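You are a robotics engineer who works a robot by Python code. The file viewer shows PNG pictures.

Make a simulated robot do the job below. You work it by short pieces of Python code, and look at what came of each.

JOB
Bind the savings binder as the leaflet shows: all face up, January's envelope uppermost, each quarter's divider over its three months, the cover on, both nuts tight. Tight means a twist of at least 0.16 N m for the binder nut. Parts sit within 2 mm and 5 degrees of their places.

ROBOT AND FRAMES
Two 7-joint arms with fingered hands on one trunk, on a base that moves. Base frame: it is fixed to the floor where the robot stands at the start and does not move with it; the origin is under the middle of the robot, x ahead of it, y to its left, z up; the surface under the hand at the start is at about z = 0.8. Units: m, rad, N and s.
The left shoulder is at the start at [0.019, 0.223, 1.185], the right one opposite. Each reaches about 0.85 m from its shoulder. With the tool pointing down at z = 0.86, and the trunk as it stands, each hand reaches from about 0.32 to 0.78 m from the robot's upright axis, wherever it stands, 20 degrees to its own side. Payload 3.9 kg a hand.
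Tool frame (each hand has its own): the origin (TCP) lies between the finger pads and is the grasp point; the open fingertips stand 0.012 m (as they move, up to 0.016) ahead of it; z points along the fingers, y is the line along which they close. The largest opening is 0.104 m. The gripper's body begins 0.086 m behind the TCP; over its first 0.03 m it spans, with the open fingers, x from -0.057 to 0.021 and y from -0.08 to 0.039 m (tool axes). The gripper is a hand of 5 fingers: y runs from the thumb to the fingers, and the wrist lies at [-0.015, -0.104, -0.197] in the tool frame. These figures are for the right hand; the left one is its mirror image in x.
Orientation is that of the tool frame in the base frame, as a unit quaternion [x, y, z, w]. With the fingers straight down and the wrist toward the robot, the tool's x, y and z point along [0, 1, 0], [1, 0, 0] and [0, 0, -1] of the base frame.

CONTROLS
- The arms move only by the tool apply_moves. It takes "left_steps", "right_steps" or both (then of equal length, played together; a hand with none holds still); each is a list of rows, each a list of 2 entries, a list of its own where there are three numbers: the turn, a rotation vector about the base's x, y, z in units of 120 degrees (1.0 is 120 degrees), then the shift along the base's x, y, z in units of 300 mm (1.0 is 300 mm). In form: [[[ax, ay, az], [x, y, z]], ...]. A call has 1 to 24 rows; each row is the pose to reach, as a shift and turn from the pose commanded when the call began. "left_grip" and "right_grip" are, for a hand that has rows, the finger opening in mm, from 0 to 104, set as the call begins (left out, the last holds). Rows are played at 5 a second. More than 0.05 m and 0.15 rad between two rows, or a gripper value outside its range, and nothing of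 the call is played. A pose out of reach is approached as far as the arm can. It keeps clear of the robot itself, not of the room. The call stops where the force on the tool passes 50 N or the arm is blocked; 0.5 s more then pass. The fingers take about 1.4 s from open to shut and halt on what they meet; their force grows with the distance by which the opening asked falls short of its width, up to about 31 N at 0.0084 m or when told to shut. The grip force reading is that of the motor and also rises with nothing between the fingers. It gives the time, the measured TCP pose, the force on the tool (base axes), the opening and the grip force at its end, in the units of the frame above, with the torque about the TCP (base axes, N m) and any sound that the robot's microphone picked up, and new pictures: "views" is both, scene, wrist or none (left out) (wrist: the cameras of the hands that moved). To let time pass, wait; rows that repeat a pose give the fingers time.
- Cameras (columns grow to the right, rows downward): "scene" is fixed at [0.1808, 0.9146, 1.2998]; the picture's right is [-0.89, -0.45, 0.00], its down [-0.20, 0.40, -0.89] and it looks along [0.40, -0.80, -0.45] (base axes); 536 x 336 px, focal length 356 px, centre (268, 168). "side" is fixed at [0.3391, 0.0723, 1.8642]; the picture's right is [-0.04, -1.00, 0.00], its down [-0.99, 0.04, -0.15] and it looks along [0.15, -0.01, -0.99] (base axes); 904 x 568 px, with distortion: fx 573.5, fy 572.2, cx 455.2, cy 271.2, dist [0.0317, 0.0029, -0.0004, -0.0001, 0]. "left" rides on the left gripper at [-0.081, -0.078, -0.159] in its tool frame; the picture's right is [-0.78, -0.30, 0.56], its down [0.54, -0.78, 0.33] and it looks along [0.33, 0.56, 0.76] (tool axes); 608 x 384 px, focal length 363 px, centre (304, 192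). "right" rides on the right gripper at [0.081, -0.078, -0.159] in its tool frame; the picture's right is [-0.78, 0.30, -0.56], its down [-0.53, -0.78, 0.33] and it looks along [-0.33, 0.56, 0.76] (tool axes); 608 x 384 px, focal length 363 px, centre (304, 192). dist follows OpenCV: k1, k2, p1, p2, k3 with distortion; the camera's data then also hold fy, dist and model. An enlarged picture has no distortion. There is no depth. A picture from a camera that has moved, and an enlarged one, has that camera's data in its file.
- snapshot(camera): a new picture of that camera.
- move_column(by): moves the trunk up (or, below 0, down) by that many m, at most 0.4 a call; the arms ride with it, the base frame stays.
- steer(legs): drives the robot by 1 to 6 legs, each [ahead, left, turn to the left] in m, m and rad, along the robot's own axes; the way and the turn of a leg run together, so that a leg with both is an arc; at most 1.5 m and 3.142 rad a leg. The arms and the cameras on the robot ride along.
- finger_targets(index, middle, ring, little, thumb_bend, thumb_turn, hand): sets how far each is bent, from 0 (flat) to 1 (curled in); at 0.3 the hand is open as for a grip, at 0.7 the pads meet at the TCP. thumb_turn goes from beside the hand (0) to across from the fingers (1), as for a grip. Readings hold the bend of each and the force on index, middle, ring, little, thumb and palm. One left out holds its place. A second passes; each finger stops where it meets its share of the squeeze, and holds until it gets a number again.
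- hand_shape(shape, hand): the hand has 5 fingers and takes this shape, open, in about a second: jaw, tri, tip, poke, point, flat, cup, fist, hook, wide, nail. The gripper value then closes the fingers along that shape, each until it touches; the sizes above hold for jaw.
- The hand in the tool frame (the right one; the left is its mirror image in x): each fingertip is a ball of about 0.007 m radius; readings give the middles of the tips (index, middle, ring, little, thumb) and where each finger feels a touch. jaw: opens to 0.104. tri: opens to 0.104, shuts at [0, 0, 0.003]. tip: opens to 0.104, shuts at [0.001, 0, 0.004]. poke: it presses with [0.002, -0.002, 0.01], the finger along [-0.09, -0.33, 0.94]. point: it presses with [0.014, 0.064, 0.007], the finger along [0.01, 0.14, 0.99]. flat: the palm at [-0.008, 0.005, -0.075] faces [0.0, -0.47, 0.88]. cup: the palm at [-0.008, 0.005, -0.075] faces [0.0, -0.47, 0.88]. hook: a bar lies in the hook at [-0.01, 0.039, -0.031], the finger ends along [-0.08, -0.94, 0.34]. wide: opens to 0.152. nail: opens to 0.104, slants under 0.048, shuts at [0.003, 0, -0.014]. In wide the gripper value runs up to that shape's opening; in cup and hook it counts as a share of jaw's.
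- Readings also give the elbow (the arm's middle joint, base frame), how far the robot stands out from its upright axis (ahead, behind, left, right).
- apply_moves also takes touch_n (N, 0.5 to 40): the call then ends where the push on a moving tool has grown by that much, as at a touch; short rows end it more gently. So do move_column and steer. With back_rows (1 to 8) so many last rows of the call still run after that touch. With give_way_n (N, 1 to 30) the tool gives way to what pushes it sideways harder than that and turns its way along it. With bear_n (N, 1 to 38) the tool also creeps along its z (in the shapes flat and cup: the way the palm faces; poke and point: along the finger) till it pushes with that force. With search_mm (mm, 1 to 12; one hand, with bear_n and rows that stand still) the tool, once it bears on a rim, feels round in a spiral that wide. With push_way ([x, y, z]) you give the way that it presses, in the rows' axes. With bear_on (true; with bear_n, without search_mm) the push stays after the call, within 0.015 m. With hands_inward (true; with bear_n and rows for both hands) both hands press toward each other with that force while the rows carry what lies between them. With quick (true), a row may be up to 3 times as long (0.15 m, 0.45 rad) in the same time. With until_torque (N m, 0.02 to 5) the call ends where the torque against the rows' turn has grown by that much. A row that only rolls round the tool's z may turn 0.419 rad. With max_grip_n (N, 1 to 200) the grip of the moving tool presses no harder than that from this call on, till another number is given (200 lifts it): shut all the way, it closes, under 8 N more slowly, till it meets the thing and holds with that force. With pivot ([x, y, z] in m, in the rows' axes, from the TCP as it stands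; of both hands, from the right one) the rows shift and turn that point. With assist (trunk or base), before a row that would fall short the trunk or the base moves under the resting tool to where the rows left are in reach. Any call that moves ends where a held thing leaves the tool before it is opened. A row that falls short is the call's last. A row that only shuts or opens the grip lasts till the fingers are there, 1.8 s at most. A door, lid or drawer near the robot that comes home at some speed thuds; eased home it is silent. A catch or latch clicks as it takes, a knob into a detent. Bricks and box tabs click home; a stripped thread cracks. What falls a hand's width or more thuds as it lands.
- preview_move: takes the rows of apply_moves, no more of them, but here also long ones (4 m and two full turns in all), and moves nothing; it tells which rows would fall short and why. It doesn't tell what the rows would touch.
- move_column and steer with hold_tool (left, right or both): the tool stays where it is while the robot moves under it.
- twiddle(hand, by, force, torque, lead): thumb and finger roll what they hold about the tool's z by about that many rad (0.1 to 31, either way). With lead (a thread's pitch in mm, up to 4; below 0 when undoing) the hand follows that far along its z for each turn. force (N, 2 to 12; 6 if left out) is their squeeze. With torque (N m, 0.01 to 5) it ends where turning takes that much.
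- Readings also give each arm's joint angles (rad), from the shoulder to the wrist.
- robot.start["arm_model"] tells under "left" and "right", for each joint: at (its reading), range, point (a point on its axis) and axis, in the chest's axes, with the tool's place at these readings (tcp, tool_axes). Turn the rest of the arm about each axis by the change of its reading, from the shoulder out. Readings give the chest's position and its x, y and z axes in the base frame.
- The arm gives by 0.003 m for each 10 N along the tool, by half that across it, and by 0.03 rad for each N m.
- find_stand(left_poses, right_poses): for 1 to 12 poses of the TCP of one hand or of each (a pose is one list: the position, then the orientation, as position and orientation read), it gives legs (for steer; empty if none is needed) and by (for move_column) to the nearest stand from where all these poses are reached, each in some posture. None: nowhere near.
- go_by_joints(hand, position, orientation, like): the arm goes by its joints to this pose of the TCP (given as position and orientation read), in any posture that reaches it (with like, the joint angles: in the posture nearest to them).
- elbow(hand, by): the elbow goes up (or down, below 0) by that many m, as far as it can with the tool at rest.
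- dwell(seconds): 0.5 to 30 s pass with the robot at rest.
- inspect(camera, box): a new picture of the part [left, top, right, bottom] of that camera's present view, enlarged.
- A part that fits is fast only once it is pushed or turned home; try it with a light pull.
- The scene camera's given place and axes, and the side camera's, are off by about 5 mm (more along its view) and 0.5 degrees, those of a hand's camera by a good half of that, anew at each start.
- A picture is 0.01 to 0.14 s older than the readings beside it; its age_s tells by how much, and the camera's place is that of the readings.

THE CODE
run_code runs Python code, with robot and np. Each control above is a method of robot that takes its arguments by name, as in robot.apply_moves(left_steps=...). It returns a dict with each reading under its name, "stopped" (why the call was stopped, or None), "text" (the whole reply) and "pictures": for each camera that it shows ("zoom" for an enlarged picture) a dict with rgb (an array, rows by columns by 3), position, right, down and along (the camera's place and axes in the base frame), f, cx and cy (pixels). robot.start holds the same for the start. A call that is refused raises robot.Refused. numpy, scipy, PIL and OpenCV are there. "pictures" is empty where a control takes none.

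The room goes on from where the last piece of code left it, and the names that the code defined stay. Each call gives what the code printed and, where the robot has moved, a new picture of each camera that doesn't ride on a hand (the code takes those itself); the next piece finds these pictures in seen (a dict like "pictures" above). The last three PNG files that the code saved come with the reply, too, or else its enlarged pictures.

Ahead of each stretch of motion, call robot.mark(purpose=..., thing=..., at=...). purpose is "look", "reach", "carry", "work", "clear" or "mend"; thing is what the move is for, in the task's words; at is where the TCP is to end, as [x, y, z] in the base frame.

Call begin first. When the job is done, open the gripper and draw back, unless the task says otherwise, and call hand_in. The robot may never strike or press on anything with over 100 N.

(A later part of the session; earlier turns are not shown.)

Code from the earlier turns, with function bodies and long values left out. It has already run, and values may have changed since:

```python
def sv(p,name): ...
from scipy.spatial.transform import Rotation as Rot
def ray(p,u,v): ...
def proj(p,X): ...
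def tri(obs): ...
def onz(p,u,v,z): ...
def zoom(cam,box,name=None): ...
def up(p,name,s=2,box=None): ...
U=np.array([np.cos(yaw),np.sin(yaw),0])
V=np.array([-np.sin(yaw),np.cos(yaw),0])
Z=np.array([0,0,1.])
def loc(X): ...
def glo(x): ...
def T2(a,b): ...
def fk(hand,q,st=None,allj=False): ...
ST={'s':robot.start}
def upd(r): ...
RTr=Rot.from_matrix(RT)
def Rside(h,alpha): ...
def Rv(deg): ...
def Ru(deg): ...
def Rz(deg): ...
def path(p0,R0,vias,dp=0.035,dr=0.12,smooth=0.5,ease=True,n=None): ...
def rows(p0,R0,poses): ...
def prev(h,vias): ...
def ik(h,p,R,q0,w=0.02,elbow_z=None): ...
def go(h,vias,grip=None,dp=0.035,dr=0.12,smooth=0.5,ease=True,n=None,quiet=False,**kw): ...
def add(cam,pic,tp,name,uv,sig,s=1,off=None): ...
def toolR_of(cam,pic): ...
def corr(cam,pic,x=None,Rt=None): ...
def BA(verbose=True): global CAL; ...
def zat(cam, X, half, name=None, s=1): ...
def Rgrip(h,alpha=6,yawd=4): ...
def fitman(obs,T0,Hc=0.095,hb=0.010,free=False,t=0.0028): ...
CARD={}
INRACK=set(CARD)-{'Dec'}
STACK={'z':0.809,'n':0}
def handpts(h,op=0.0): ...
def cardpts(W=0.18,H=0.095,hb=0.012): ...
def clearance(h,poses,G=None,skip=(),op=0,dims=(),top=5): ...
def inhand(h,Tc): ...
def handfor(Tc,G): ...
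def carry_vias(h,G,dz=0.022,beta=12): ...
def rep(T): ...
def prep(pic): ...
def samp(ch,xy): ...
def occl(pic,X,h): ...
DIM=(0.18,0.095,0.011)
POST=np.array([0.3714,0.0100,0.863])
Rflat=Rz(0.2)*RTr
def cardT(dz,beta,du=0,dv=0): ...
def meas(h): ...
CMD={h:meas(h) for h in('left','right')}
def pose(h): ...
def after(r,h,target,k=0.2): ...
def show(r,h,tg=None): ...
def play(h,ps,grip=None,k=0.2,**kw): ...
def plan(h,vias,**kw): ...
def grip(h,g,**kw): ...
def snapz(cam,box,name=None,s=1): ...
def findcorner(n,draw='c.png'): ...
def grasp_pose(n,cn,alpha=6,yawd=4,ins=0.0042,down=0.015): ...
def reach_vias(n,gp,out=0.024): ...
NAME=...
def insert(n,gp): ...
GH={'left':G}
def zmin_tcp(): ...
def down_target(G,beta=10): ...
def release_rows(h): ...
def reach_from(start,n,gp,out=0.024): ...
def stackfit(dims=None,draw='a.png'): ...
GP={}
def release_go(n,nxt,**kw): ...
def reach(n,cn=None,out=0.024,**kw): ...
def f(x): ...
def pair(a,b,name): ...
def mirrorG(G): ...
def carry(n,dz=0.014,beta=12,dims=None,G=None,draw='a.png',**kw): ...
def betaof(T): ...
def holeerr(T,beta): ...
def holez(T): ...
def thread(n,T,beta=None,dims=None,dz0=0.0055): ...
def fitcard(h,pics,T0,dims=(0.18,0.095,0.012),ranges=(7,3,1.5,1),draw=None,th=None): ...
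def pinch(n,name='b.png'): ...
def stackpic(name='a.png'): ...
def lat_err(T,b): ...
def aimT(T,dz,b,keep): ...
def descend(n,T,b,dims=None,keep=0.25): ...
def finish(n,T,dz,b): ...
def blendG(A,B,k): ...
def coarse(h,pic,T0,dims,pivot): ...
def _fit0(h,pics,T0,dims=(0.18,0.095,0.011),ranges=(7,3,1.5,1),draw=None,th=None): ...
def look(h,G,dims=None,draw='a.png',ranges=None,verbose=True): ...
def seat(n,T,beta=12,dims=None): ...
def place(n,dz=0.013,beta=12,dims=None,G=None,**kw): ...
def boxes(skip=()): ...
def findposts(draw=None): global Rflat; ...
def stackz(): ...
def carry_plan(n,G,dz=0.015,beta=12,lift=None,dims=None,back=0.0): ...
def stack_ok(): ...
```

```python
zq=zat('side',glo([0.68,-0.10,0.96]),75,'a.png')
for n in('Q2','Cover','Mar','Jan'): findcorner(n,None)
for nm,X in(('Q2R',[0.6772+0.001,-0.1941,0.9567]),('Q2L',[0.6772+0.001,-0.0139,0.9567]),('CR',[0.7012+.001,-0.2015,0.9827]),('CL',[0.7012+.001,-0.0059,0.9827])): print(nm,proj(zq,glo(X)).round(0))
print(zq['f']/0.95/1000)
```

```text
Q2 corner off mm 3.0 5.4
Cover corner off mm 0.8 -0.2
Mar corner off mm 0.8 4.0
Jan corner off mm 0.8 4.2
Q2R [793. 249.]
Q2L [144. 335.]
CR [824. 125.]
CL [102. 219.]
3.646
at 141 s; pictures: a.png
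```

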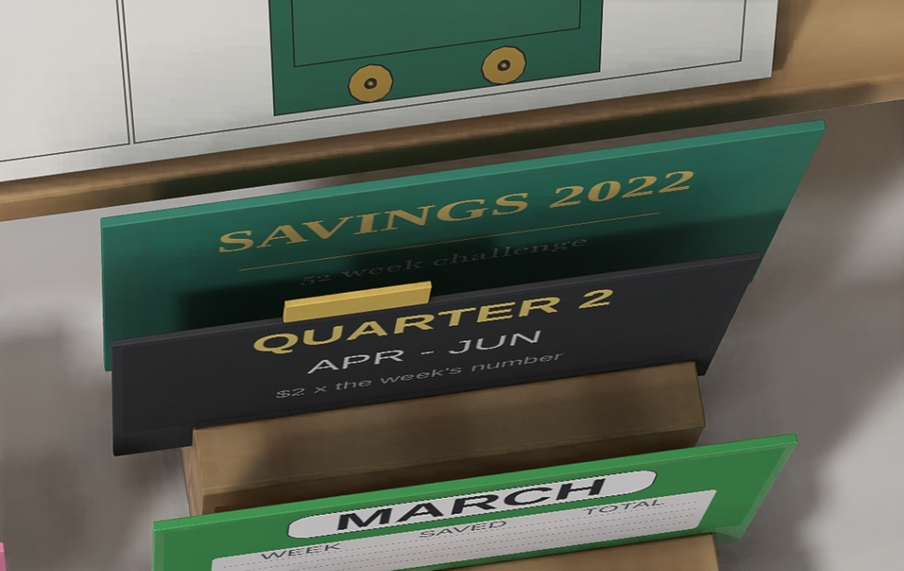

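```python
CARD['Q2'].update(h='left',vL=-0.005,vR=-0.185,u=0.678)
for n in('Mar','Jan'): CARD[n]['vL']+=0.004;CARD[n]['vR']+=0.004
release_go('Jun','Mar')
reach('Mar')
if stack_ok() and pinch('May'): T,G,ok=place('May',beta=14)
```

```text
t 141.6  loc [ 0.4391 -0.0976  0.8649] F [-0.8 -0.1  0. ] open 0.0129 ff [0.0, 0.0, 0.0, 0.1, 0.0, 0.1] err [0.2 1.8 0.1] 0.20deg elb z 1.11
Mar corner off mm 0.8 -0.0
13 [('hand', 'Mar', 11.3, 12.75), ('hand', 'Jan', 18.3, 6.5), ('hand', 'stack', 21.9, 0.0)]
t 144.7  loc [ 0.6308 -0.2102  0.9256] F [ 0.1  0.1 -0.2] open 0.0057 ff [0.0, 0.0, 0.0, 0.0, 0.0, 0.0] err [ 1.3 -0.3  0.3] 0.37deg elb z 1.00
posts [0.3718 0.0096 0.864 ] spacing 0.0803 yaw 0.24
stack top mid-post mm [  0.3   0.6 -31.7]  holeL [  0.1   0.6 -31.9] holeR [  0.5   0.6 -31.6] yaw 0.31 beta 0.54 roll -0.21 z 0.8323 n [24, 20] holes 2 med [0.37, 0.54] >2px 0
stack ok
t 145.9  loc [0.5096 0.211  0.885 ] F [ 0.5  1.3 -0.4] open 0.0060 ff [0.0, 0.1, 0.0, 0.0, 0.0, 0.1] err [ 1.7 -0.8  0.4] 0.08deg elb z 0.95
t 147.1  loc [0.5096 0.2108 0.8848] F [-0.5 -0.2 -0.2] open 0.0000 ff [16.6, 13.5, 0.1, 0.0, 30.7, 0.0] err [ 1.3 -0.8  0.1] 0.18deg elb z 0.95
pinch [[-0.0095, 0.0011, 0.0042], [0.0095, 0.0011, 0.0029], None, None, [-0.0001, -0.0028, 0.0028]] True
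17 lift 0.055 [('card', 'postL', 18.5, 12.75), ('card', 'postR', 18.5, 12.75), ('card', 'stack', 39.3, 2.25), ('hand', 'shelf', 173.8, 2.75), ('hand', 'leaf', 181.0, 2.75)]
t 150.9  loc [0.4376 0.0945 0.8908] F [ 0.4  0.4 -0.9] open 0.0000 ff [15.7, 14.6, 0.1, 0.0, 30.0, 0.0] err [ 0.6  0.1 -0.2] 0.28deg elb z 1.07
mid-post mm [-0.7  1.5 12.9]  holeL [-0.3  1.4 14.1] holeR [-1.1  1.5 11.8] yaw -0.96 beta 12.96 roll 1.72 | coarse yaw -0.6 | side n [22] holes 2 med [0.13] >2px 0 GOOD
t 152.3  loc [0.4361 0.0937 0.8683] F [ 0.2  0.1 -0.6] open 0.0000 ff [15.8, 14.6, 0.0, 0.1, 30.2, 0.0] err [-0.7 -0.6 -0.1] 0.36deg elb z 1.06
mid-post mm [-0.5 -0.6 -7.4]  holeL [-0.6 -0.6 -8.1] holeR [-0.4 -0.6 -6.7] yaw 0.36 beta 12.51 roll -1.06 | coarse yaw 0.2 | side n [22] holes 2 med [0.14] >2px 0 GOOD
threaded -0.009
at 152 s; pictures: scene, side, c.png, b.png, a.png
```

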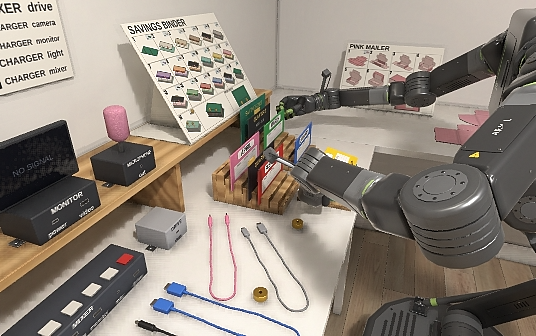

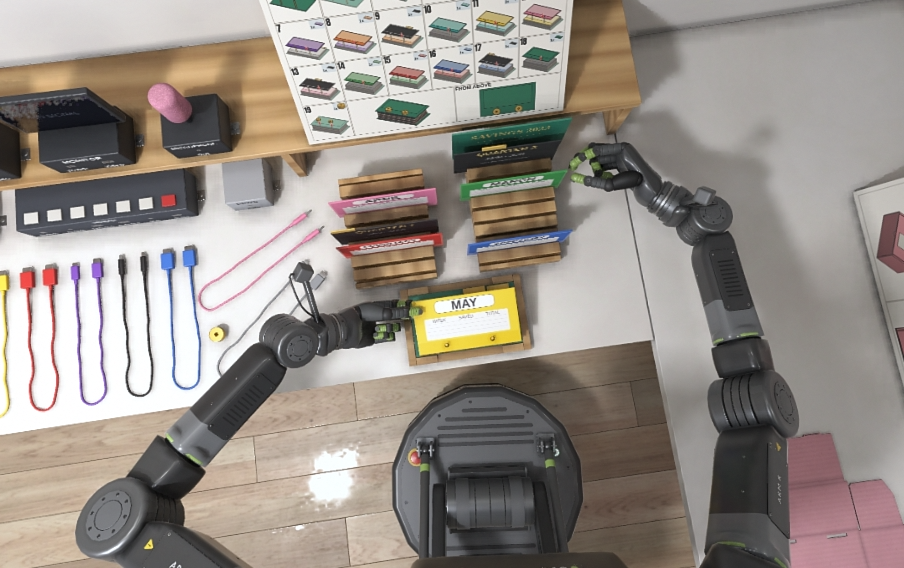

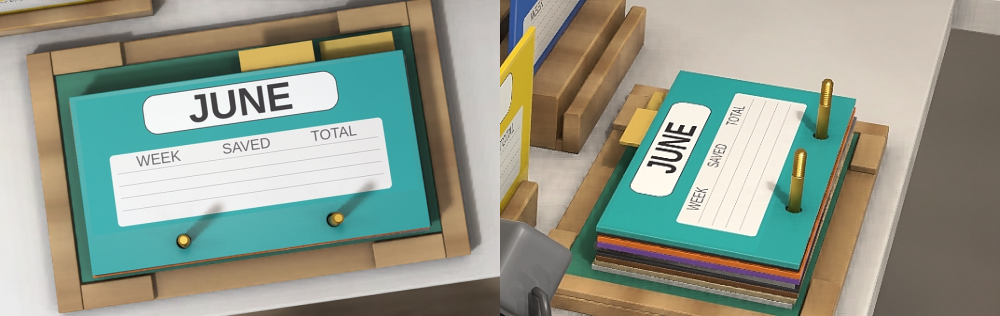

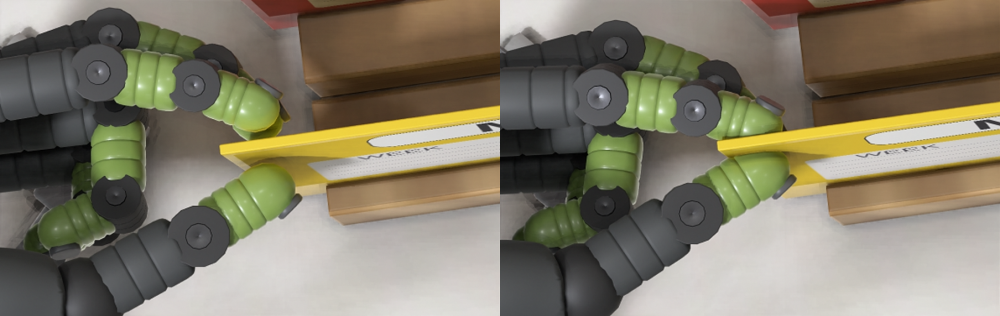

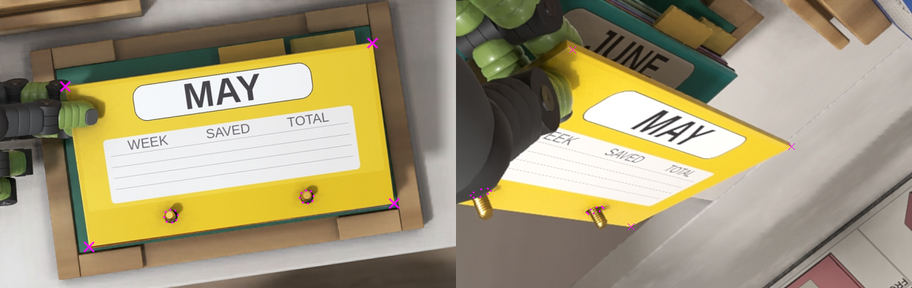

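```python
def zmin_tcp(): return max(0.8545,STACK['z']+0.031)
def release_go(n,nxt=None,op=10):
    h=CARD[n]['h'];rr=release_rows(h)
    robot.mark(purpose='clear',thing=NAME[n],at=list(rr[-1][0]))
    r=play(h,rr,grip=op,k=0)
    STACK['n']+=1;STACK['z']=0.809+0.00258*STACK['n']
    return r
def reach(n,cn=None,out=0.024,**kw):
    h=CARD[n]['h']
    if cn is None: cn=findcorner(n,None)
    gp=grasp_pose(n,cn,**kw);GP[n]=gp
    ps=plan(h,reach_vias(n,gp,out),smooth=0.8)
    c=clearance(h,[pose(h)]+ps,op=0.01,top=3);print(len(ps),[(a,b,float(c_),e) for a,b,c_,d,e,f,g in c])
    assert c[0][2]>2
    robot.mark(purpose='reach',thing=NAME[n],at=list(gp[0]))
    return play(h,ps)
release_go('May')
cn=findcorner('Apr',None);CARD['Apr']['vL']=cn[1]
reach('Apr',cn=cn)
if stack_ok() and pinch('Apr'): T,G,ok=place('Apr',beta=15)
```

```text
t 153.5  loc [0.4364 0.1171 0.8685] F [0.6 0.3 0.6] open 0.0127 ff [0.0, 0.0, 0.0, 0.1, 0.0, 0.0] err [-0.4 -1.2 -0.9] 0.32deg elb z 1.07
Apr corner off mm 0.4 -4.4
13 [('hand', 'Apr', 11.3, 12.5), ('hand', 'Q1tab', 13.8, 11.0), ('hand', 'Q1', 17.1, 11.0)]
t 156.6  loc [0.6293 0.2302 0.9253] F [0.9 0.6 0.1] open 0.0103 ff [0.0, 0.0, 0.1, 0.0, 0.1, 0.0] err [ 1.5 -1.4 -0.1] 0.41deg elb z 0.99
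posts [0.3718 0.0095 0.864 ] spacing 0.0802 yaw 0.24
stack top mid-post mm [ -0.1   0.9 -30.2]  holeL [ -0.5   0.9 -30.9] holeR [  0.3   0.9 -29.6] yaw 0.56 beta 0.97 roll -0.95 z 0.8338 n [24, 20] holes 2 med [0.74, 0.35] >2px 0
stack ok
t 157.7  loc [0.6275 0.2085 0.9236] F [-0.1  0.4 -0.1] open 0.0103 ff [0.0, 0.0, 0.1, 0.0, 0.1, 0.0] err [-0.3  0.9 -1.7] 0.32deg elb z 0.98
t 158.6  loc [0.6273 0.2086 0.9235] F [ 0.3 -1.6  1.1] open 0.0000 ff [9.4, 8.2, 0.0, 0.0, 17.6, 0.0] err [-0.4  0.9 -1.5] 0.25deg elb z 0.98
pinch [[-0.0096, 0.0017, 0.0045], [0.009, 0.0019, 0.0029], None, None, [0.0006, -0.001, 0.0035]] False
at 159 s; pictures: scene, side, c.png, b.png
```

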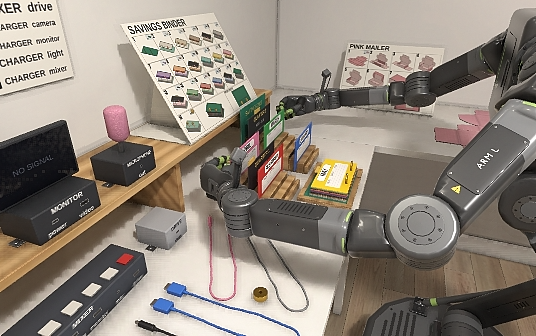

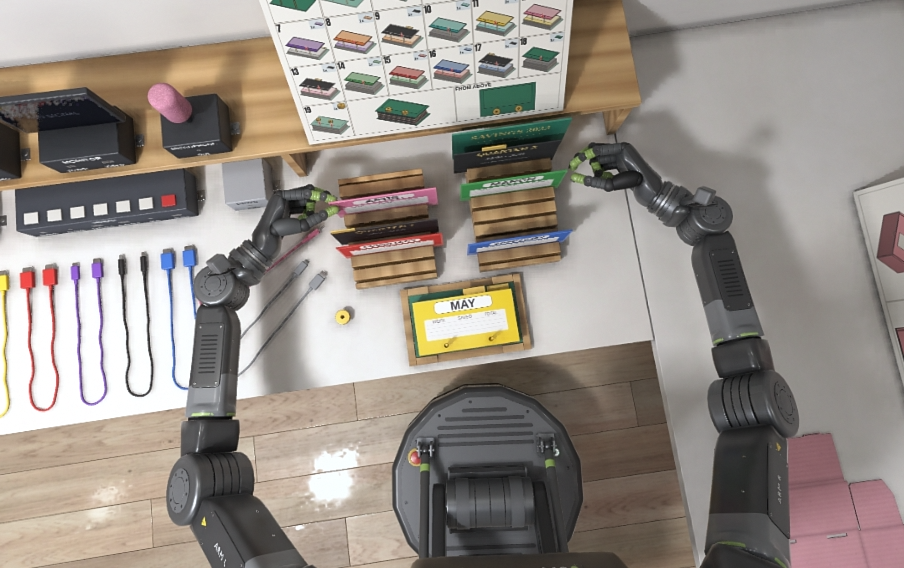

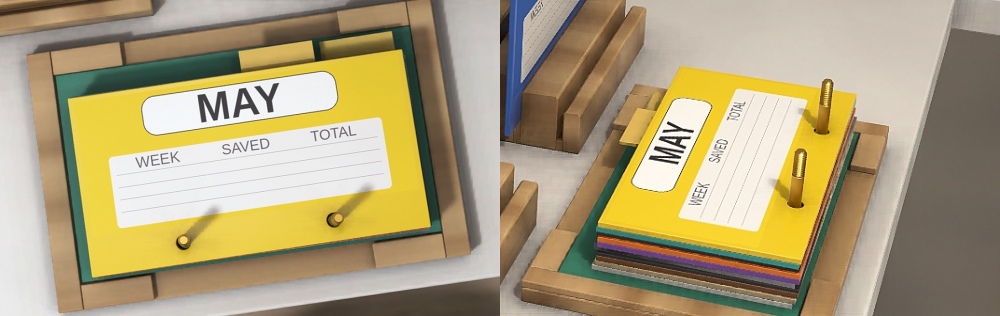

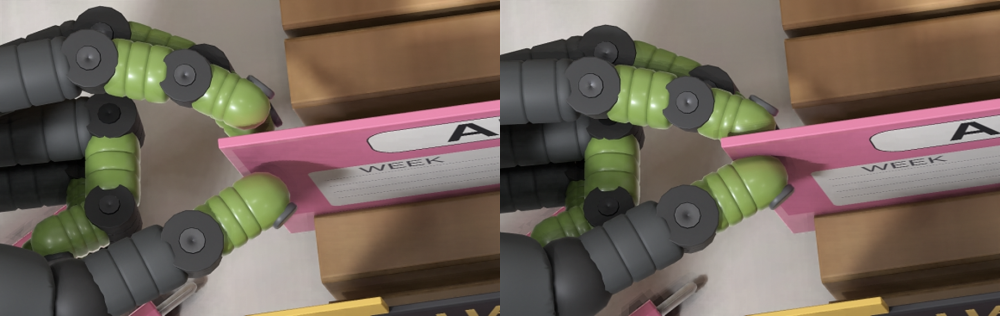

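```python
def pinch(n,name='b.png'):
    h=CARD[n]['h'];gp=GP[n]
    robot.mark(purpose='reach',thing=NAME[n],at=list(gp[0]))
    insert(n,gp);za=zat('side',gp[0],40)
    r=grip(h,0);zb=zat('side',gp[0],40);pair(za,zb,name)
    ff=r[h+'_finger forces'];ok=ff[0]>5 and ff[1]>5 and ff[4]>12
    print('pinch',r.get(h+'_touch'),ok);return ok
T,G,ok=place('Apr',beta=15)
```

```text
18 lift 0.107 [('card', 'Q1tab', 10.6, 3.25), ('card', 'postL', 18.5, 13.75), ('card', 'postR', 18.5, 13.75), ('hand', 'shelf', 52.2, 1.75), ('hand', 'leaf', 57.9, 2.5)]
t 162.6  loc [0.4368 0.0945 0.8905] F [ 1.  -0.7 -0.5] open 0.0000 ff [14.8, 15.3, 0.1, 0.0, 29.9, 0.0] err [ 0.5  0.2 -1.1] 0.14deg elb z 1.09
mid-post mm [ 1.3 -1.9 14.2]  holeL [ 1.1 -1.9 15.1] holeR [ 1.5 -1.9 13.2] yaw -0.06 beta 14.06 roll 1.39 | coarse yaw 0.2 | side n [21] holes 2 med [0.12] >2px 0 GOOD
t 164.0  loc [0.4353 0.0957 0.8695] F [ 0.3 -0.1 -0.3] open 0.0000 ff [15.2, 14.7, 0.0, 0.1, 30.3, 0.0] err [-0.2 -0.3  1.5] 0.08deg elb z 1.08
mid-post mm [-0.9 -0.7 -4.9]  holeL [-0.9 -0.7 -5.1] holeR [-0.9 -0.7 -4.7] yaw 0.09 beta 12.77 roll -0.33 | coarse yaw -0.2 | side n [21] holes 2 med [0.22] >2px 0 GOOD
threaded -0.0092
t 165.0  loc [0.4347 0.0985 0.865 ] F [0.4 0.5 0.7] open 0.0000 ff [14.7, 15.8, 0.1, 0.0, 29.9, 0.1] err [-1.4  2.1 -0.8] 0.15deg elb z 1.08
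mid-post mm [ -0.6   0.5 -11.4]  holeL [ -0.6   0.5 -11.8] holeR [ -0.5   0.5 -11. ] yaw 0.16 beta 13.08 roll -0.56 | coarse yaw -0.2 | side n [21] holes 2 med [0.17] >2px 1 GOOD
at 165 s; pictures: scene, side, a.png
```

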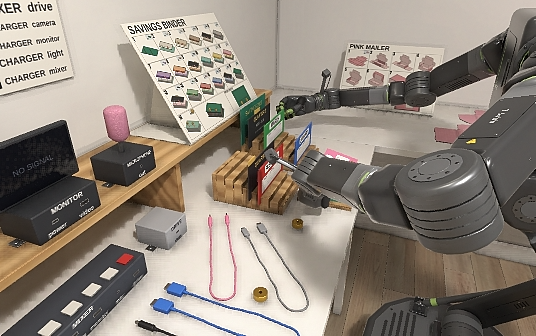

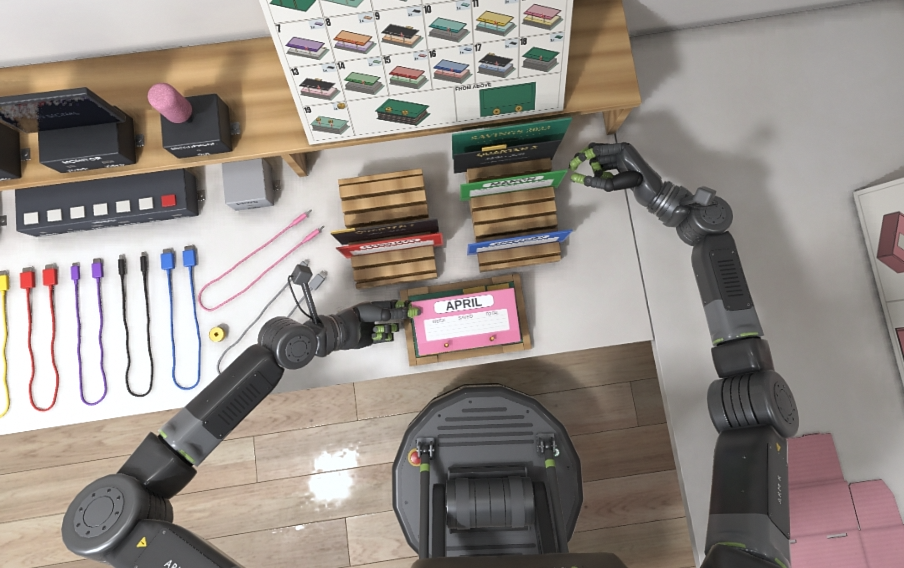

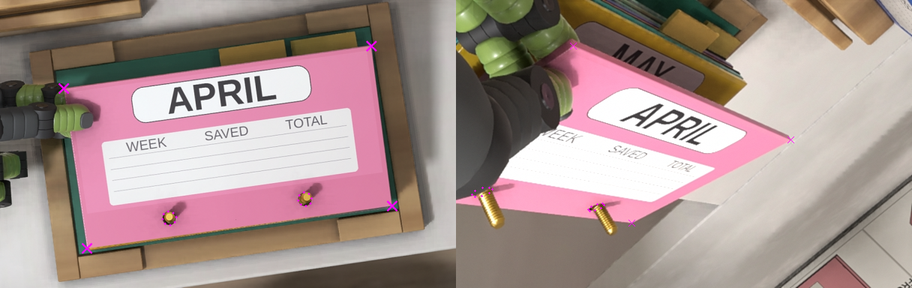

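```python
def Gnom(n,gp,cn,dims=None):
    dims=dims or DIM;s=1 if CARD[n]['h']=='left' else -1
    Tn=(glo([cn[0]-0.0013,cn[1]-s*dims[0]/2,cn[2]-(dims[1]-dims[2])]),Rv(-90)*RTr)
    return (gp[1].inv().apply(Tn[0]-gp[0]),gp[1].inv()*Tn[1])
def Gpred(n,gp,cn,dims=None):
    h=CARD[n]['h'];m='Feb' if h=='left' else 'Jan';c0=np.array([0.6,0.2,0.9]);g0=Gnom(m,grasp_pose(m,c0),c0)
    dR=g0[1].inv()*GH[h][1];dt=g0[1].inv().apply(GH[h][0]-g0[0]);g=Gnom(n,gp,cn,dims)
    return (g[0]+g[1].apply(dt),g[1]*dR)
cnQ=findcorner('Q2','c.png')
cnq=cnQ+[-0.0008,0,0]
gp=grasp_pose('Q2',cnq,alpha=22,yawd=7,ins=0.0058,down=0.015);GP['Q2']=gp
print(clearance('left',[gp],op=0.005,skip=('Q2',),top=7))
rr=release_rows('left');l=loc(rr[-1][0]);R=rr[-1][1];rv=(gp[1]*R.inv()).as_rotvec();g=loc(gp[0]);zt=gp[1].apply([0,0,1]);pre=gp[0]-0.024*zt
vi=[(glo([l[0]+0.005,l[1]+0.012,0.94]),Rot.from_rotvec(rv*0.15)*R),(glo([0.53,0.10,1.02]),Rot.from_rotvec(rv*0.55)*R),(glo([0.645,0.04,1.0]),Rot.from_rotvec(rv*0.95)*R),(pre+Z*0.006,gp[1],0.025),(pre,gp[1],0.02)]
psQ=path(*rr[-1],vi,smooth=0.7)
print(len(psQ),clearance('left',[rr[-1]]+psQ,op=0.008,top=7))
GQ=Gpred('Q2',gp,cnq)
pe=handfor(cardT(-0.008,16),GQ);print(loc(pe[0]),clearance('left',[pe],op=0.008,top=5))
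q=ST['s']['left_joint angles']
for P in (psQ[4],psQ[8],psQ[-1],gp,(gp[0]+Z*0.1,gp[1]),pe):
    q,e,el,wr=ik('left',P[0],P[1],q);print(q.round(2),round(e,4),loc(el),loc(wr))
```

```text
Q2 corner off mm -1.6 2.6
[('hand', 'Cover', np.float64(-0.2), 'row', 0.0, 'pt', 1), ('hand', 'shelf', np.float64(5.4), 'row', 0.0, 'pt', 7), ('hand', 'leaf', np.float64(11.9), 'row', 0.0, 'pt', 2), ('hand', 'Q1', np.float64(13.0), 'row', 0.0, 'pt', 22), ('hand', 'Q1tab', np.float64(16.1), 'row', 0.0, 'pt', 24), ('hand', 'rackL', np.float64(19.1), 'row', 0.0, 'pt', 12), ('hand', 'Mar', np.float64(22.5), 'row', 0.0, 'pt', 16)]
15 [('hand', 'Q2', np.float64(6.6), 'row', 14.75, 'pt', 0), ('hand', 'shelf', np.float64(7.4), 'row', 14.75, 'pt', 7), ('hand', 'leaf', np.float64(12.6), 'row', 14.75, 'pt', 7), ('hand', 'Cover', np.float64(14.6), 'row', 14.75, 'pt', 0), ('hand', 'Q1', np.float64(19.6), 'row', 14.75, 'pt', 22), ('hand', 'Q1tab', np.float64(19.7), 'row', 14.75, 'pt', 23), ('hand', 'stack', np.float64(23.2), 'row', 0.0, 'pt', 5)]
[0.4354 0.0936 0.8707] [('hand', 'stack', np.float64(7.2), 'row', 0.0, 'pt', 6), ('hand', 'rackL', np.float64(19.1), 'row', 0.0, 'pt', 4), ('hand', 'frame', np.float64(25.3), 'row', 0.0, 'pt', 7), ('hand', 'table', np.float64(33.8), 'row', 0.0, 'pt', 7), ('hand', 'nut1', np.float64(38.4), 'row', 0.0, 'pt', 14)]
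[ 1.1   1.2  -1.27  1.93  1.73 -0.63  1.72] 0.0 [0.1956 0.5034 1.1239] [0.4156 0.2976 1.0905]
[ 1.18  0.99 -1.26  1.75  1.4  -0.49  1.62] 0.0 [0.2496 0.4626 1.1095] [0.468  0.2527 1.1012]
[ 1.1   0.61 -1.26  1.25  1.51 -0.19  0.99] 0.0001 [0.3051 0.367  1.0554] [0.5457 0.1881 1.0108]
[ 1.09  0.55 -1.26  1.21  1.42 -0.18  1.06] 0.0 [0.3114 0.3488 1.049 ] [0.5486 0.1662 1.0017]
[ 1.21  0.61 -1.18  1.35  1.2  -0.38  1.35] 0.0 [0.3193 0.3635 1.084 ] [0.5486 0.1662 1.1017]
[ 0.98  0.99 -1.28  1.68  1.89 -0.99  1.65] 0.0 [0.2313 0.4642 1.0747] [0.4533 0.2687 1.0087]
at 165 s; pictures: c.png
```

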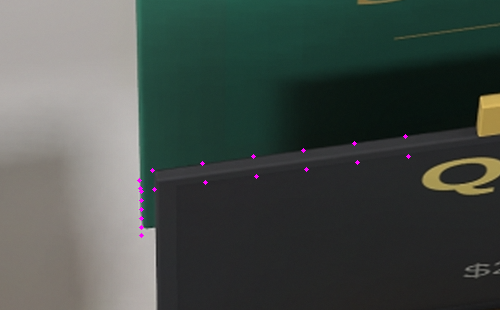

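```python
cnq=np.array([0.6768-0.0008,-0.0047,0.9567]);CARD['Q2'].update(u=0.6768,vL=-0.0047,vR=-0.1847)
gp=grasp_pose('Q2',cnq,alpha=22,yawd=7,ins=0.0058,down=0.015);GP['Q2']=gp;GQ=Gpred('Q2',gp,cnq)
zt=gp[1].apply([0,0,1]);pre=gp[0]-0.024*zt
vi=[(glo([l[0]+0.005,l[1]+0.012,0.94]),Rot.from_rotvec(rv*0.15)*R),(glo([0.53,0.10,1.02]),Rot.from_rotvec(rv*0.55)*R),(glo([0.645,0.04,1.0]),Rot.from_rotvec(rv*0.95)*R),(pre+Z*0.006,gp[1],0.025),(pre,gp[1],0.02)]
psQ=path(*rr[-1],vi,smooth=0.7)
pe=handfor(cardT(0.013,16),GQ);rv2=(pe[1]*gp[1].inv()).as_rotvec()
seq=[rr[-1]]+psQ+[gp,(gp[0]+Z*0.11,gp[1]),(glo([0.55,0.03,1.03]),Rot.from_rotvec(rv2*0.6)*gp[1]),pe]
print(robot.preview_move(left_steps=rows(*pose('left'),seq))['text'])
```

```text
every row is in reach
left fingertips at the last pose, as now bent (base frame): [[0.432, 0.133, 0.887], [0.417, 0.138, 0.884], [0.412, 0.206, 0.904], [0.401, 0.213, 0.904], [0.421, 0.134, 0.896]]
at 165 s; pictures: scene, side
```

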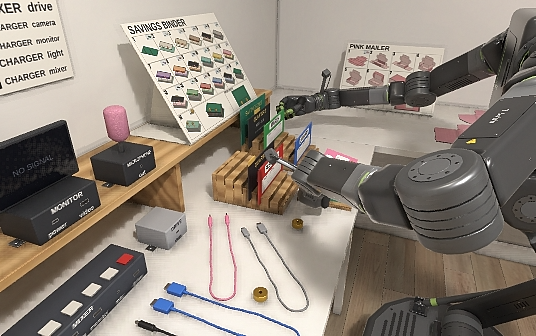

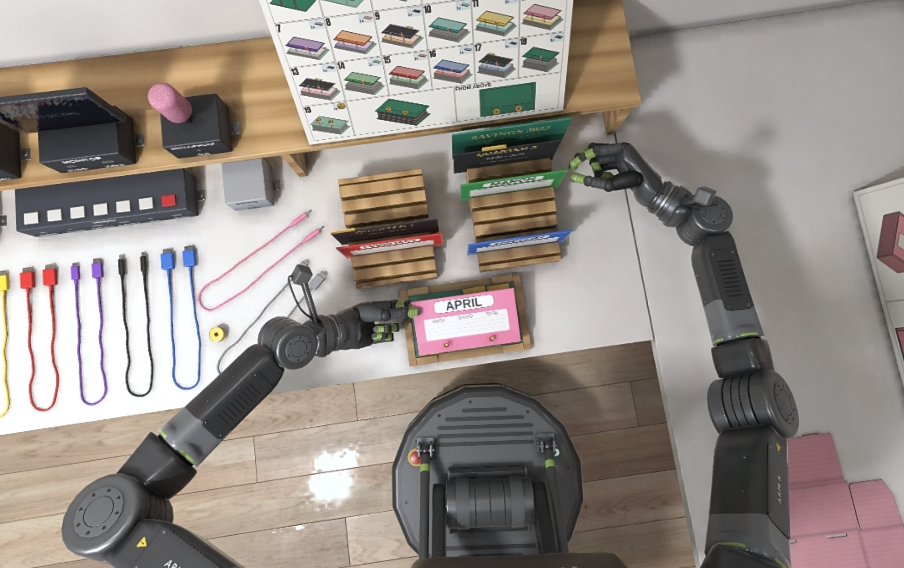

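```python
release_go('Apr')
pre=gp[0]+0.024*glo([0,np.cos(np.radians(22)),np.sin(np.radians(22))])-U*0.001
vi[-2]=(pre+Z*0.006-U*0.004,gp[1],0.025);vi[-1]=(pre,gp[1],0.02)
ps=plan('left',vi,smooth=0.7);c=clearance('left',[pose('left')]+ps,op=0.008,top=3);print(c);assert c[0][2]>3
robot.mark(purpose='reach',thing=NAME['Q2'],at=list(gp[0]))
r=play('left',ps,grip=7);print(r['left_joint angles'])
sok=stack_ok()
zz=zat('side',gp[0]+V*0.03,50,'a.png')
p,R=pose('left');print([proj(zz,p+R.apply(t)).round(0) for t in r['left_fingertips']])
```

```text
t 166.1  loc [0.4357 0.1219 0.8685] F [0.4 1.  0.2] open 0.0117 ff [0.1, 0.0, 0.1, 0.0, 0.0, 0.1] err [-0.4  1.5  1.7] 0.17deg elb z 1.09
[('hand', 'shelf', np.float64(5.3), 'row', 14.75, 'pt', 7), ('hand', 'Q2', np.float64(5.8), 'row', 14.75, 'pt', 0), ('hand', 'leaf', np.float64(10.7), 'row', 14.75, 'pt', 7)]
t 169.6  loc [0.6755 0.0131 0.9496] F [-0.3 -0.3 -0.6] open 0.0080 ff [0.0, 0.5, 0.0, 0.0, 0.0, 0.0] err [ 0.9  1.3 -1.1] 0.45deg elb z 1.07
[1.157, 0.627, -1.367, 1.25, 1.632, -0.133, 0.934]
posts [0.3719 0.0104 0.864 ] spacing 0.0802 yaw 0.27
stack top mid-post mm [  0.1   0.1 -27.7]  holeL [ -0.5   0.1 -28.2] holeR [  0.6   0.1 -27.3] yaw 0.80 beta 1.44 roll -0.63 z 0.8363 n [24, 9] holes 2 med [0.66, 0.36] >2px 3
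stack ok
[array([515., 195.]), array([481., 238.]), array([187., 392.]), array([135., 421.]), array([527., 328.])]
at 170 s; pictures: scene, side, c.png, a.png
```

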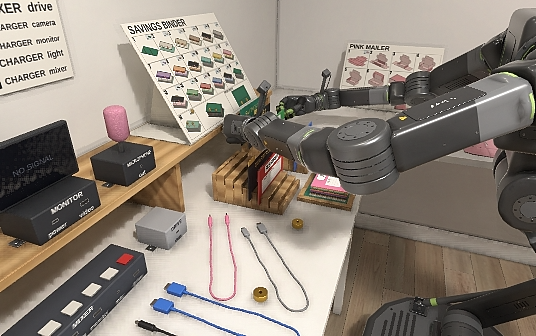

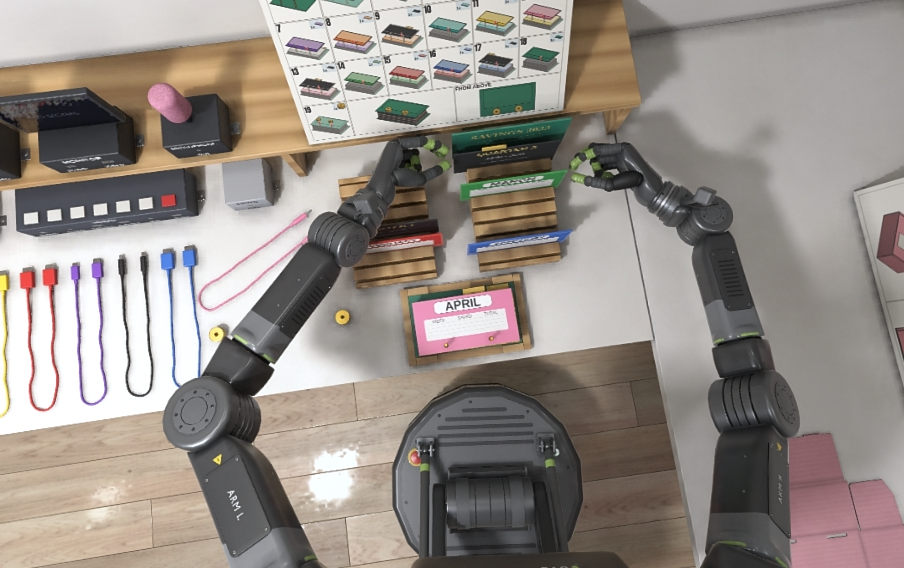

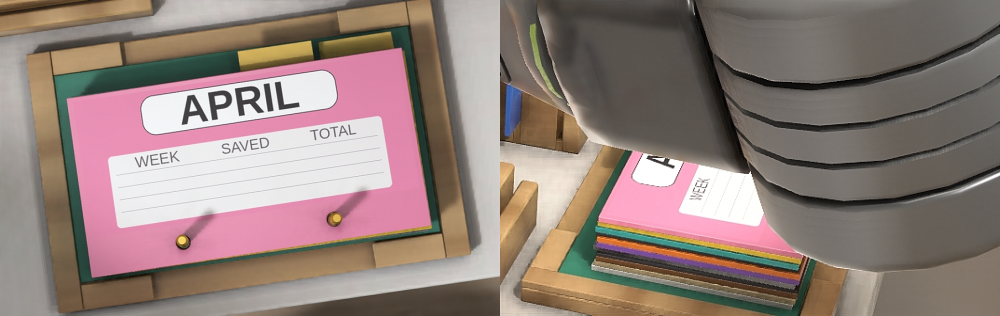

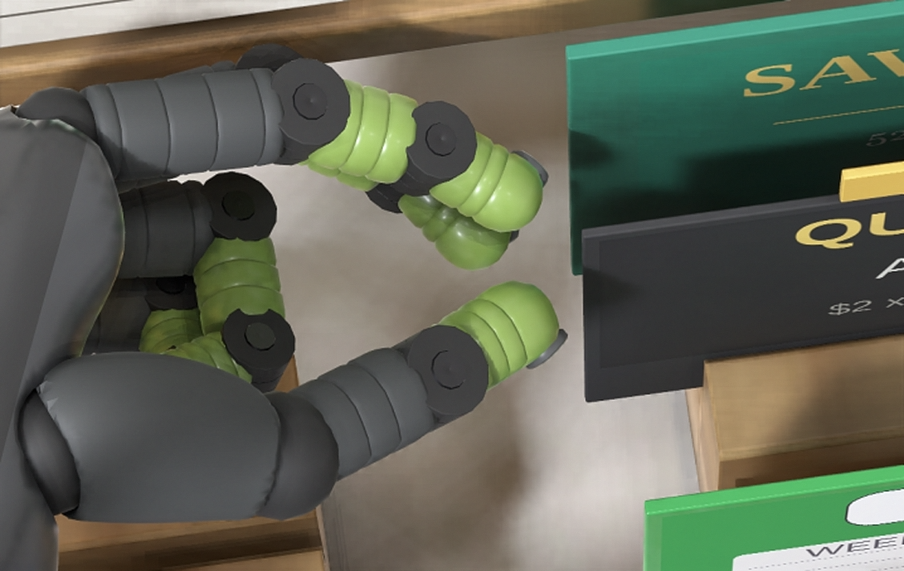

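```python
CMD['left']=(CMD['left'][0]+glo([0.0004,0.0012,0]),CMD['left'][1])
gp=grasp_pose('Q2',cnq+[-0.0013,0,0],alpha=22,yawd=9,ins=0.0058,down=0.015);GP['Q2']=gp
ok=pinch('Q2');print(ST['s']['left_joint angles'])
```

```text
t 170.7  loc [ 0.6759 -0.0108  0.9412] F [0.7 0.3 0.3] open 0.0080 ff [0.0, 0.0, 0.0, 0.0, 0.1, 0.0] err [ 1.6 -0.3 -0.5] 0.35deg elb z 1.04
t 171.8  loc [ 0.6759 -0.0108  0.9412] F [ 1.  -0.   0.4] open 0.0006 ff [13.0, 14.3, 0.1, 0.0, 26.9, 0.0] err [ 1.3 -0.2 -0.4] 0.21deg elb z 1.04
pinch [[-0.0077, 0.0015, 0.0015], [0.0088, 0.0015, 0.0026], None, None, [0.0001, -0.0007, 0.0021]] True
[1.028, 0.545, -1.164, 1.26, 1.056, -0.225, 1.365]
at 172 s; pictures: scene, side, b.png
```

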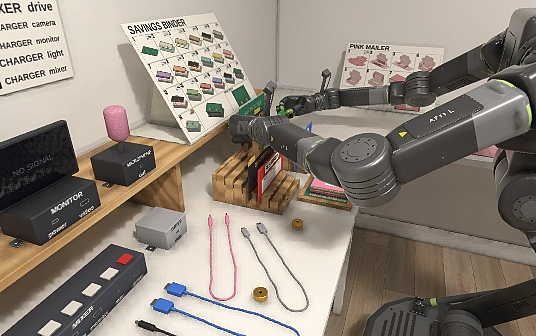

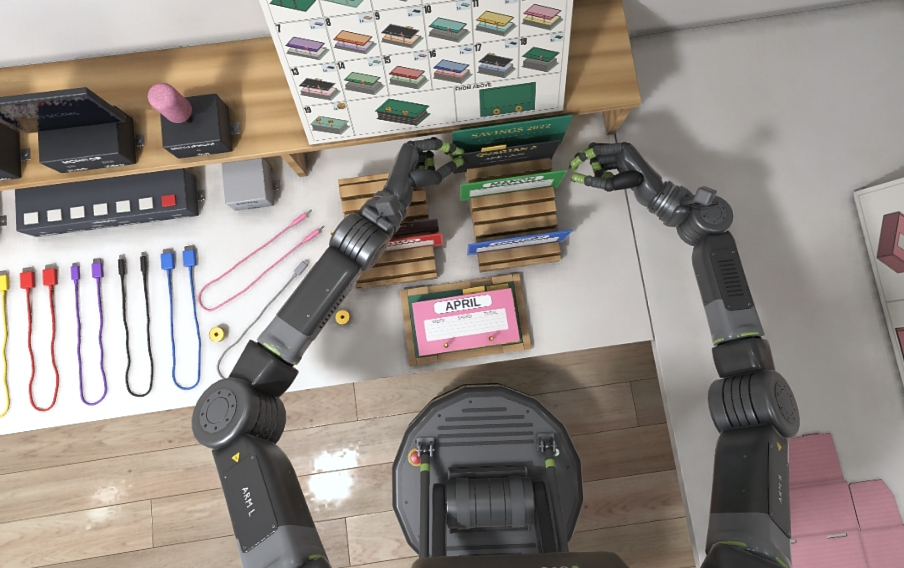

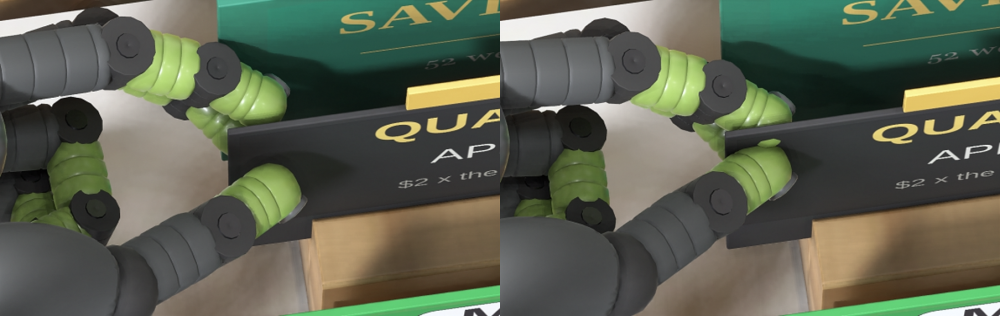

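```python
GQ=Gpred('Q2',grasp_pose('Q2',cnq,alpha=22,yawd=6.5,ins=0.0058,down=0.015),cnq)
T,G,ok=place('Q2',dz=0.017,beta=16,G=GQ,dims=DIM,back=0.012)
```

```text
18 lift 0.104 [('card', 'Mar', 18.8, 2.5), ('card', 'postR', 22.1, 13.75), ('card', 'postL', 22.1, 13.75), ('hand', 'shelf', 8.7, 0.0), ('hand', 'leaf', 12.5, 1.25)]
t 175.9  loc [0.4326 0.0935 0.8969] F [ 0.5  0.1 -1.7] open 0.0003 ff [12.7, 14.9, 0.0, 0.0, 27.2, 0.0] err [-2.8 -1.   1.2] 0.19deg elb z 1.06
mid-post mm [-4.3  0.1 15.7]  holeL [-4.7  0.1 16.1] holeR [-4.   0.1 15.3] yaw 0.35 beta 14.98 roll 0.54 | coarse yaw -0.2 | side n [22] holes 2 med [0.2] >2px 1 GOOD
t 176.6  loc [0.4377 0.0934 0.888 ] F [ 0.5  0.3 -0.3] open 0.0003 ff [12.6, 14.8, 0.0, 0.0, 27.2, 0.0] err [-1.3 -0.7  0.6] 0.50deg elb z 1.05
mid-post mm [ 0.4 -0.4  8.4]  holeL [ 0.2 -0.4  8.2] holeR [ 0.7 -0.4  8.6] yaw 0.47 beta 14.60 roll -0.35 | coarse yaw 0.2 | side n [22] holes 2 med [0.22] >2px 0 GOOD
t 177.8  loc [0.4385 0.0925 0.8726] F [-0.2 -0.9  0. ] open 0.0003 ff [12.8, 14.8, 0.0, 0.0, 27.4, 0.1] err [-0.2 -1.7 -0.2] 0.39deg elb z 1.05
mid-post mm [ 0.1 -0.9 -4.4]  holeL [-0.  -0.9 -4.3] holeR [ 0.2 -0.9 -4.4] yaw 0.09 beta 15.60 roll 0.13 | coarse yaw -0.2 | side n [21] holes 2 med [0.23] >2px 0 GOOD
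threaded -0.0114
t 178.8  loc [0.4375 0.0927 0.8682] F [1.3 1.5 0.5] open 0.0004 ff [12.5, 16.3, 0.0, 0.0, 27.7, 0.0] err [-1.1 -2.  -0.2] 0.32deg elb z 1.04
mid-post mm [ -0.5  -0.9 -11.8]  holeL [ -0.8  -0.9 -10.4] holeR [ -0.2  -0.8 -13.2] yaw -0.04 beta 13.84 roll 2.10 | coarse yaw 0.2 | side n [22] holes 2 med [0.31] >2px 0 GOOD
at 179 s; pictures: scene, side, a.png
```

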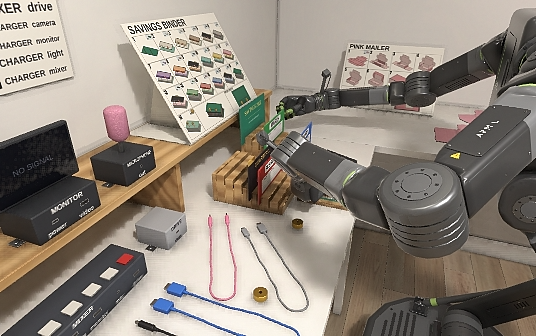

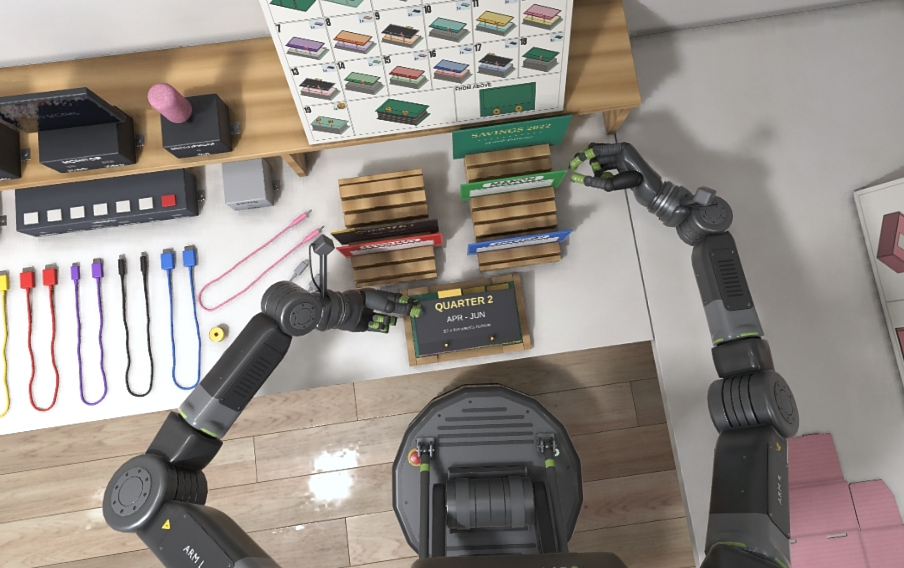

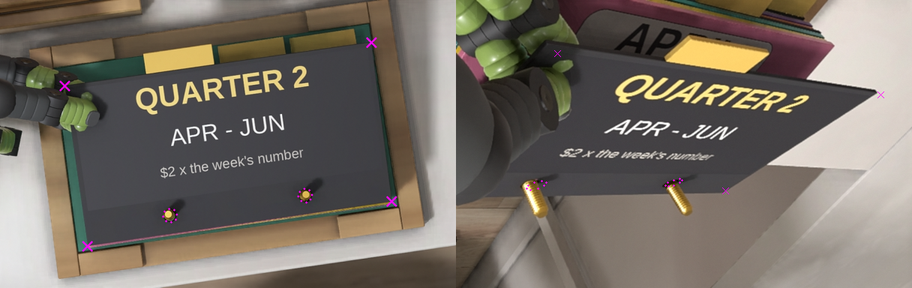

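```python
def reach(n,cn=None,out=0.024,g=None,**kw):
    h=CARD[n]['h']
    if cn is None: cn=findcorner(n,None)
    gp=grasp_pose(n,cn,**kw);GP[n]=gp;CN[n]=cn
    ps=plan(h,reach_vias(n,gp,out),smooth=0.8)
    c=clearance(h,[pose(h)]+ps,op=0.01,top=3);print(len(ps),[(a,b,float(c_),e) for a,b,c_,d,e,f,g_ in c])
    assert c[0][2]>2
    robot.mark(purpose='reach',thing=NAME[n],at=list(gp[0]))
    return play(h,ps,grip=g)
CN={}
release_go('Q2')
cn=findcorner('Feb',None);c1=findcorner('Q1',None)
reach('Feb',cn=cn+[-0.0008,0,0],g=7,yawd=7)
if stack_ok() and pinch('Mar'): T,G,ok=place('Mar',beta=17)
```

```text
t 179.8  loc [0.4377 0.1171 0.8698] F [-1.2  0.1  0.2] open 0.0077 ff [0.0, 0.0, 0.0, 0.1, 0.0, 0.0] err [-0.9 -1.6  0.4] 0.32deg elb z 1.05
Feb corner off mm 0.4 -4.8
Q1 corner off mm -3.6 -3.8
13 [('hand', 'Feb', 7.6, 12.75), ('hand', 'Q1', 9.5, 12.75), ('hand', 'Q1tab', 13.6, 12.75)]
t 182.9  loc [0.5543 0.2294 0.9009] F [-0.4  0.2  0.1] open 0.0058 ff [0.0, 0.0, 0.0, 0.0, 0.0, 0.0] err [-0.5 -1.8  0. ] 0.35deg elb z 0.96
posts [0.3718 0.0104 0.864 ] spacing 0.0802 yaw 0.22
stack top mid-post mm [ -0.    0.8 -24.5]  holeL [ -0.8   0.8 -25. ] holeR [  0.7   0.8 -24.1] yaw 1.04 beta 0.57 roll -0.62 z 0.8395 n [24, 20] holes 2 med [0.59, 0.28] >2px 2
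stack ok
t 184.1  loc [ 0.6293 -0.1848  0.9264] F [-0.4 -0.5  0.2] open 0.0057 ff [0.0, 0.0, 0.0, 0.0, 0.1, 0.0] err [-0.2  1.1  1.1] 0.20deg elb z 0.99
t 185.3  loc [ 0.629  -0.1851  0.9266] F [-0.7 -0.7 -0.1] open 0.0001 ff [16.0, 13.3, 0.1, 0.0, 29.9, 0.0] err [-0.4  0.6  1. ] 0.06deg elb z 0.99
pinch [[0.0081, 0.0005, 0.0039], [-0.0102, 0.0013, 0.0027], None, None, [0.0004, -0.0018, 0.003]] True
18 lift 0.107 [('card', 'postR', 18.0, 13.75), ('card', 'postL', 18.1, 13.75), ('card', 'Jan', 34.3, 5.0), ('hand', 'shelf', 50.5, 1.5), ('hand', 'leaf', 57.2, 2.5)]
t 189.4  loc [ 0.4394 -0.0729  0.8945] F [ 0.4 -0.  -0.1] open 0.0001 ff [14.8, 15.3, 0.1, 0.0, 30.1, 0.0] err [ 1.8  1.5 -0.9] 0.39deg elb z 1.12
mid-post mm [ 3.9  2.  10. ]  holeL [ 4.8  2.  10.9] holeR [3.  2.1 9.1] yaw -1.77 beta 20.14 roll 1.35 | coarse yaw -1.4 | side n [22] holes 2 med [0.17] >2px 0 GOOD
t 190.0  loc [ 0.438  -0.0754  0.8943] F [ 0.4 -0.3  0.5] open 0.0001 ff [14.9, 15.4, 0.0, 0.0, 30.0, 0.0] err [ 1.2 -1.5 -0.2] 0.37deg elb z 1.13
mid-post mm [ 1.  -0.3  8.8]  holeL [ 1.2 -0.3  8.6] holeR [ 0.7 -0.3  9.1] yaw -0.21 beta 19.06 roll -0.36 | coarse yaw -0.2 | side n [22] holes 2 med [0.14] >2px 0 GOOD
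t 191.1  loc [ 0.437  -0.0716  0.8794] F [ 0.5 -0.4 -0.1] open 0.0001 ff [14.8, 15.4, 0.1, 0.0, 30.0, 0.0] err [0.6 1.6 0.7] 0.33deg elb z 1.11
mid-post mm [-0.7  1.2 -6.4]  holeL [-0.8  1.2 -6.9] holeR [-0.6  1.2 -5.9] yaw 0.42 beta 18.25 roll -0.76 | coarse yaw 0.2 | side n [22] holes 2 med [0.19] >2px 3 GOOD
threaded -0.0148
t 192.1  loc [ 0.4368 -0.0745  0.871 ] F [-0.7 -1.  -0.2] open 0.0001 ff [14.4, 15.4, 0.0, 0.0, 29.4, 0.1] err [ 0.  -0.5  0. ] 0.48deg elb z 1.11
mid-post mm [ -0.3  -0.4 -13.6]  holeL [ -0.5  -0.4 -14.1] holeR [ -0.1  -0.4 -13.2] yaw 0.52 beta 17.77 roll -0.68 | coarse yaw 0.2 | side n [22] holes 2 med [0.25] >2px 1 GOOD
at 192 s; pictures: scene, side, c.png, b.png, a.png
```

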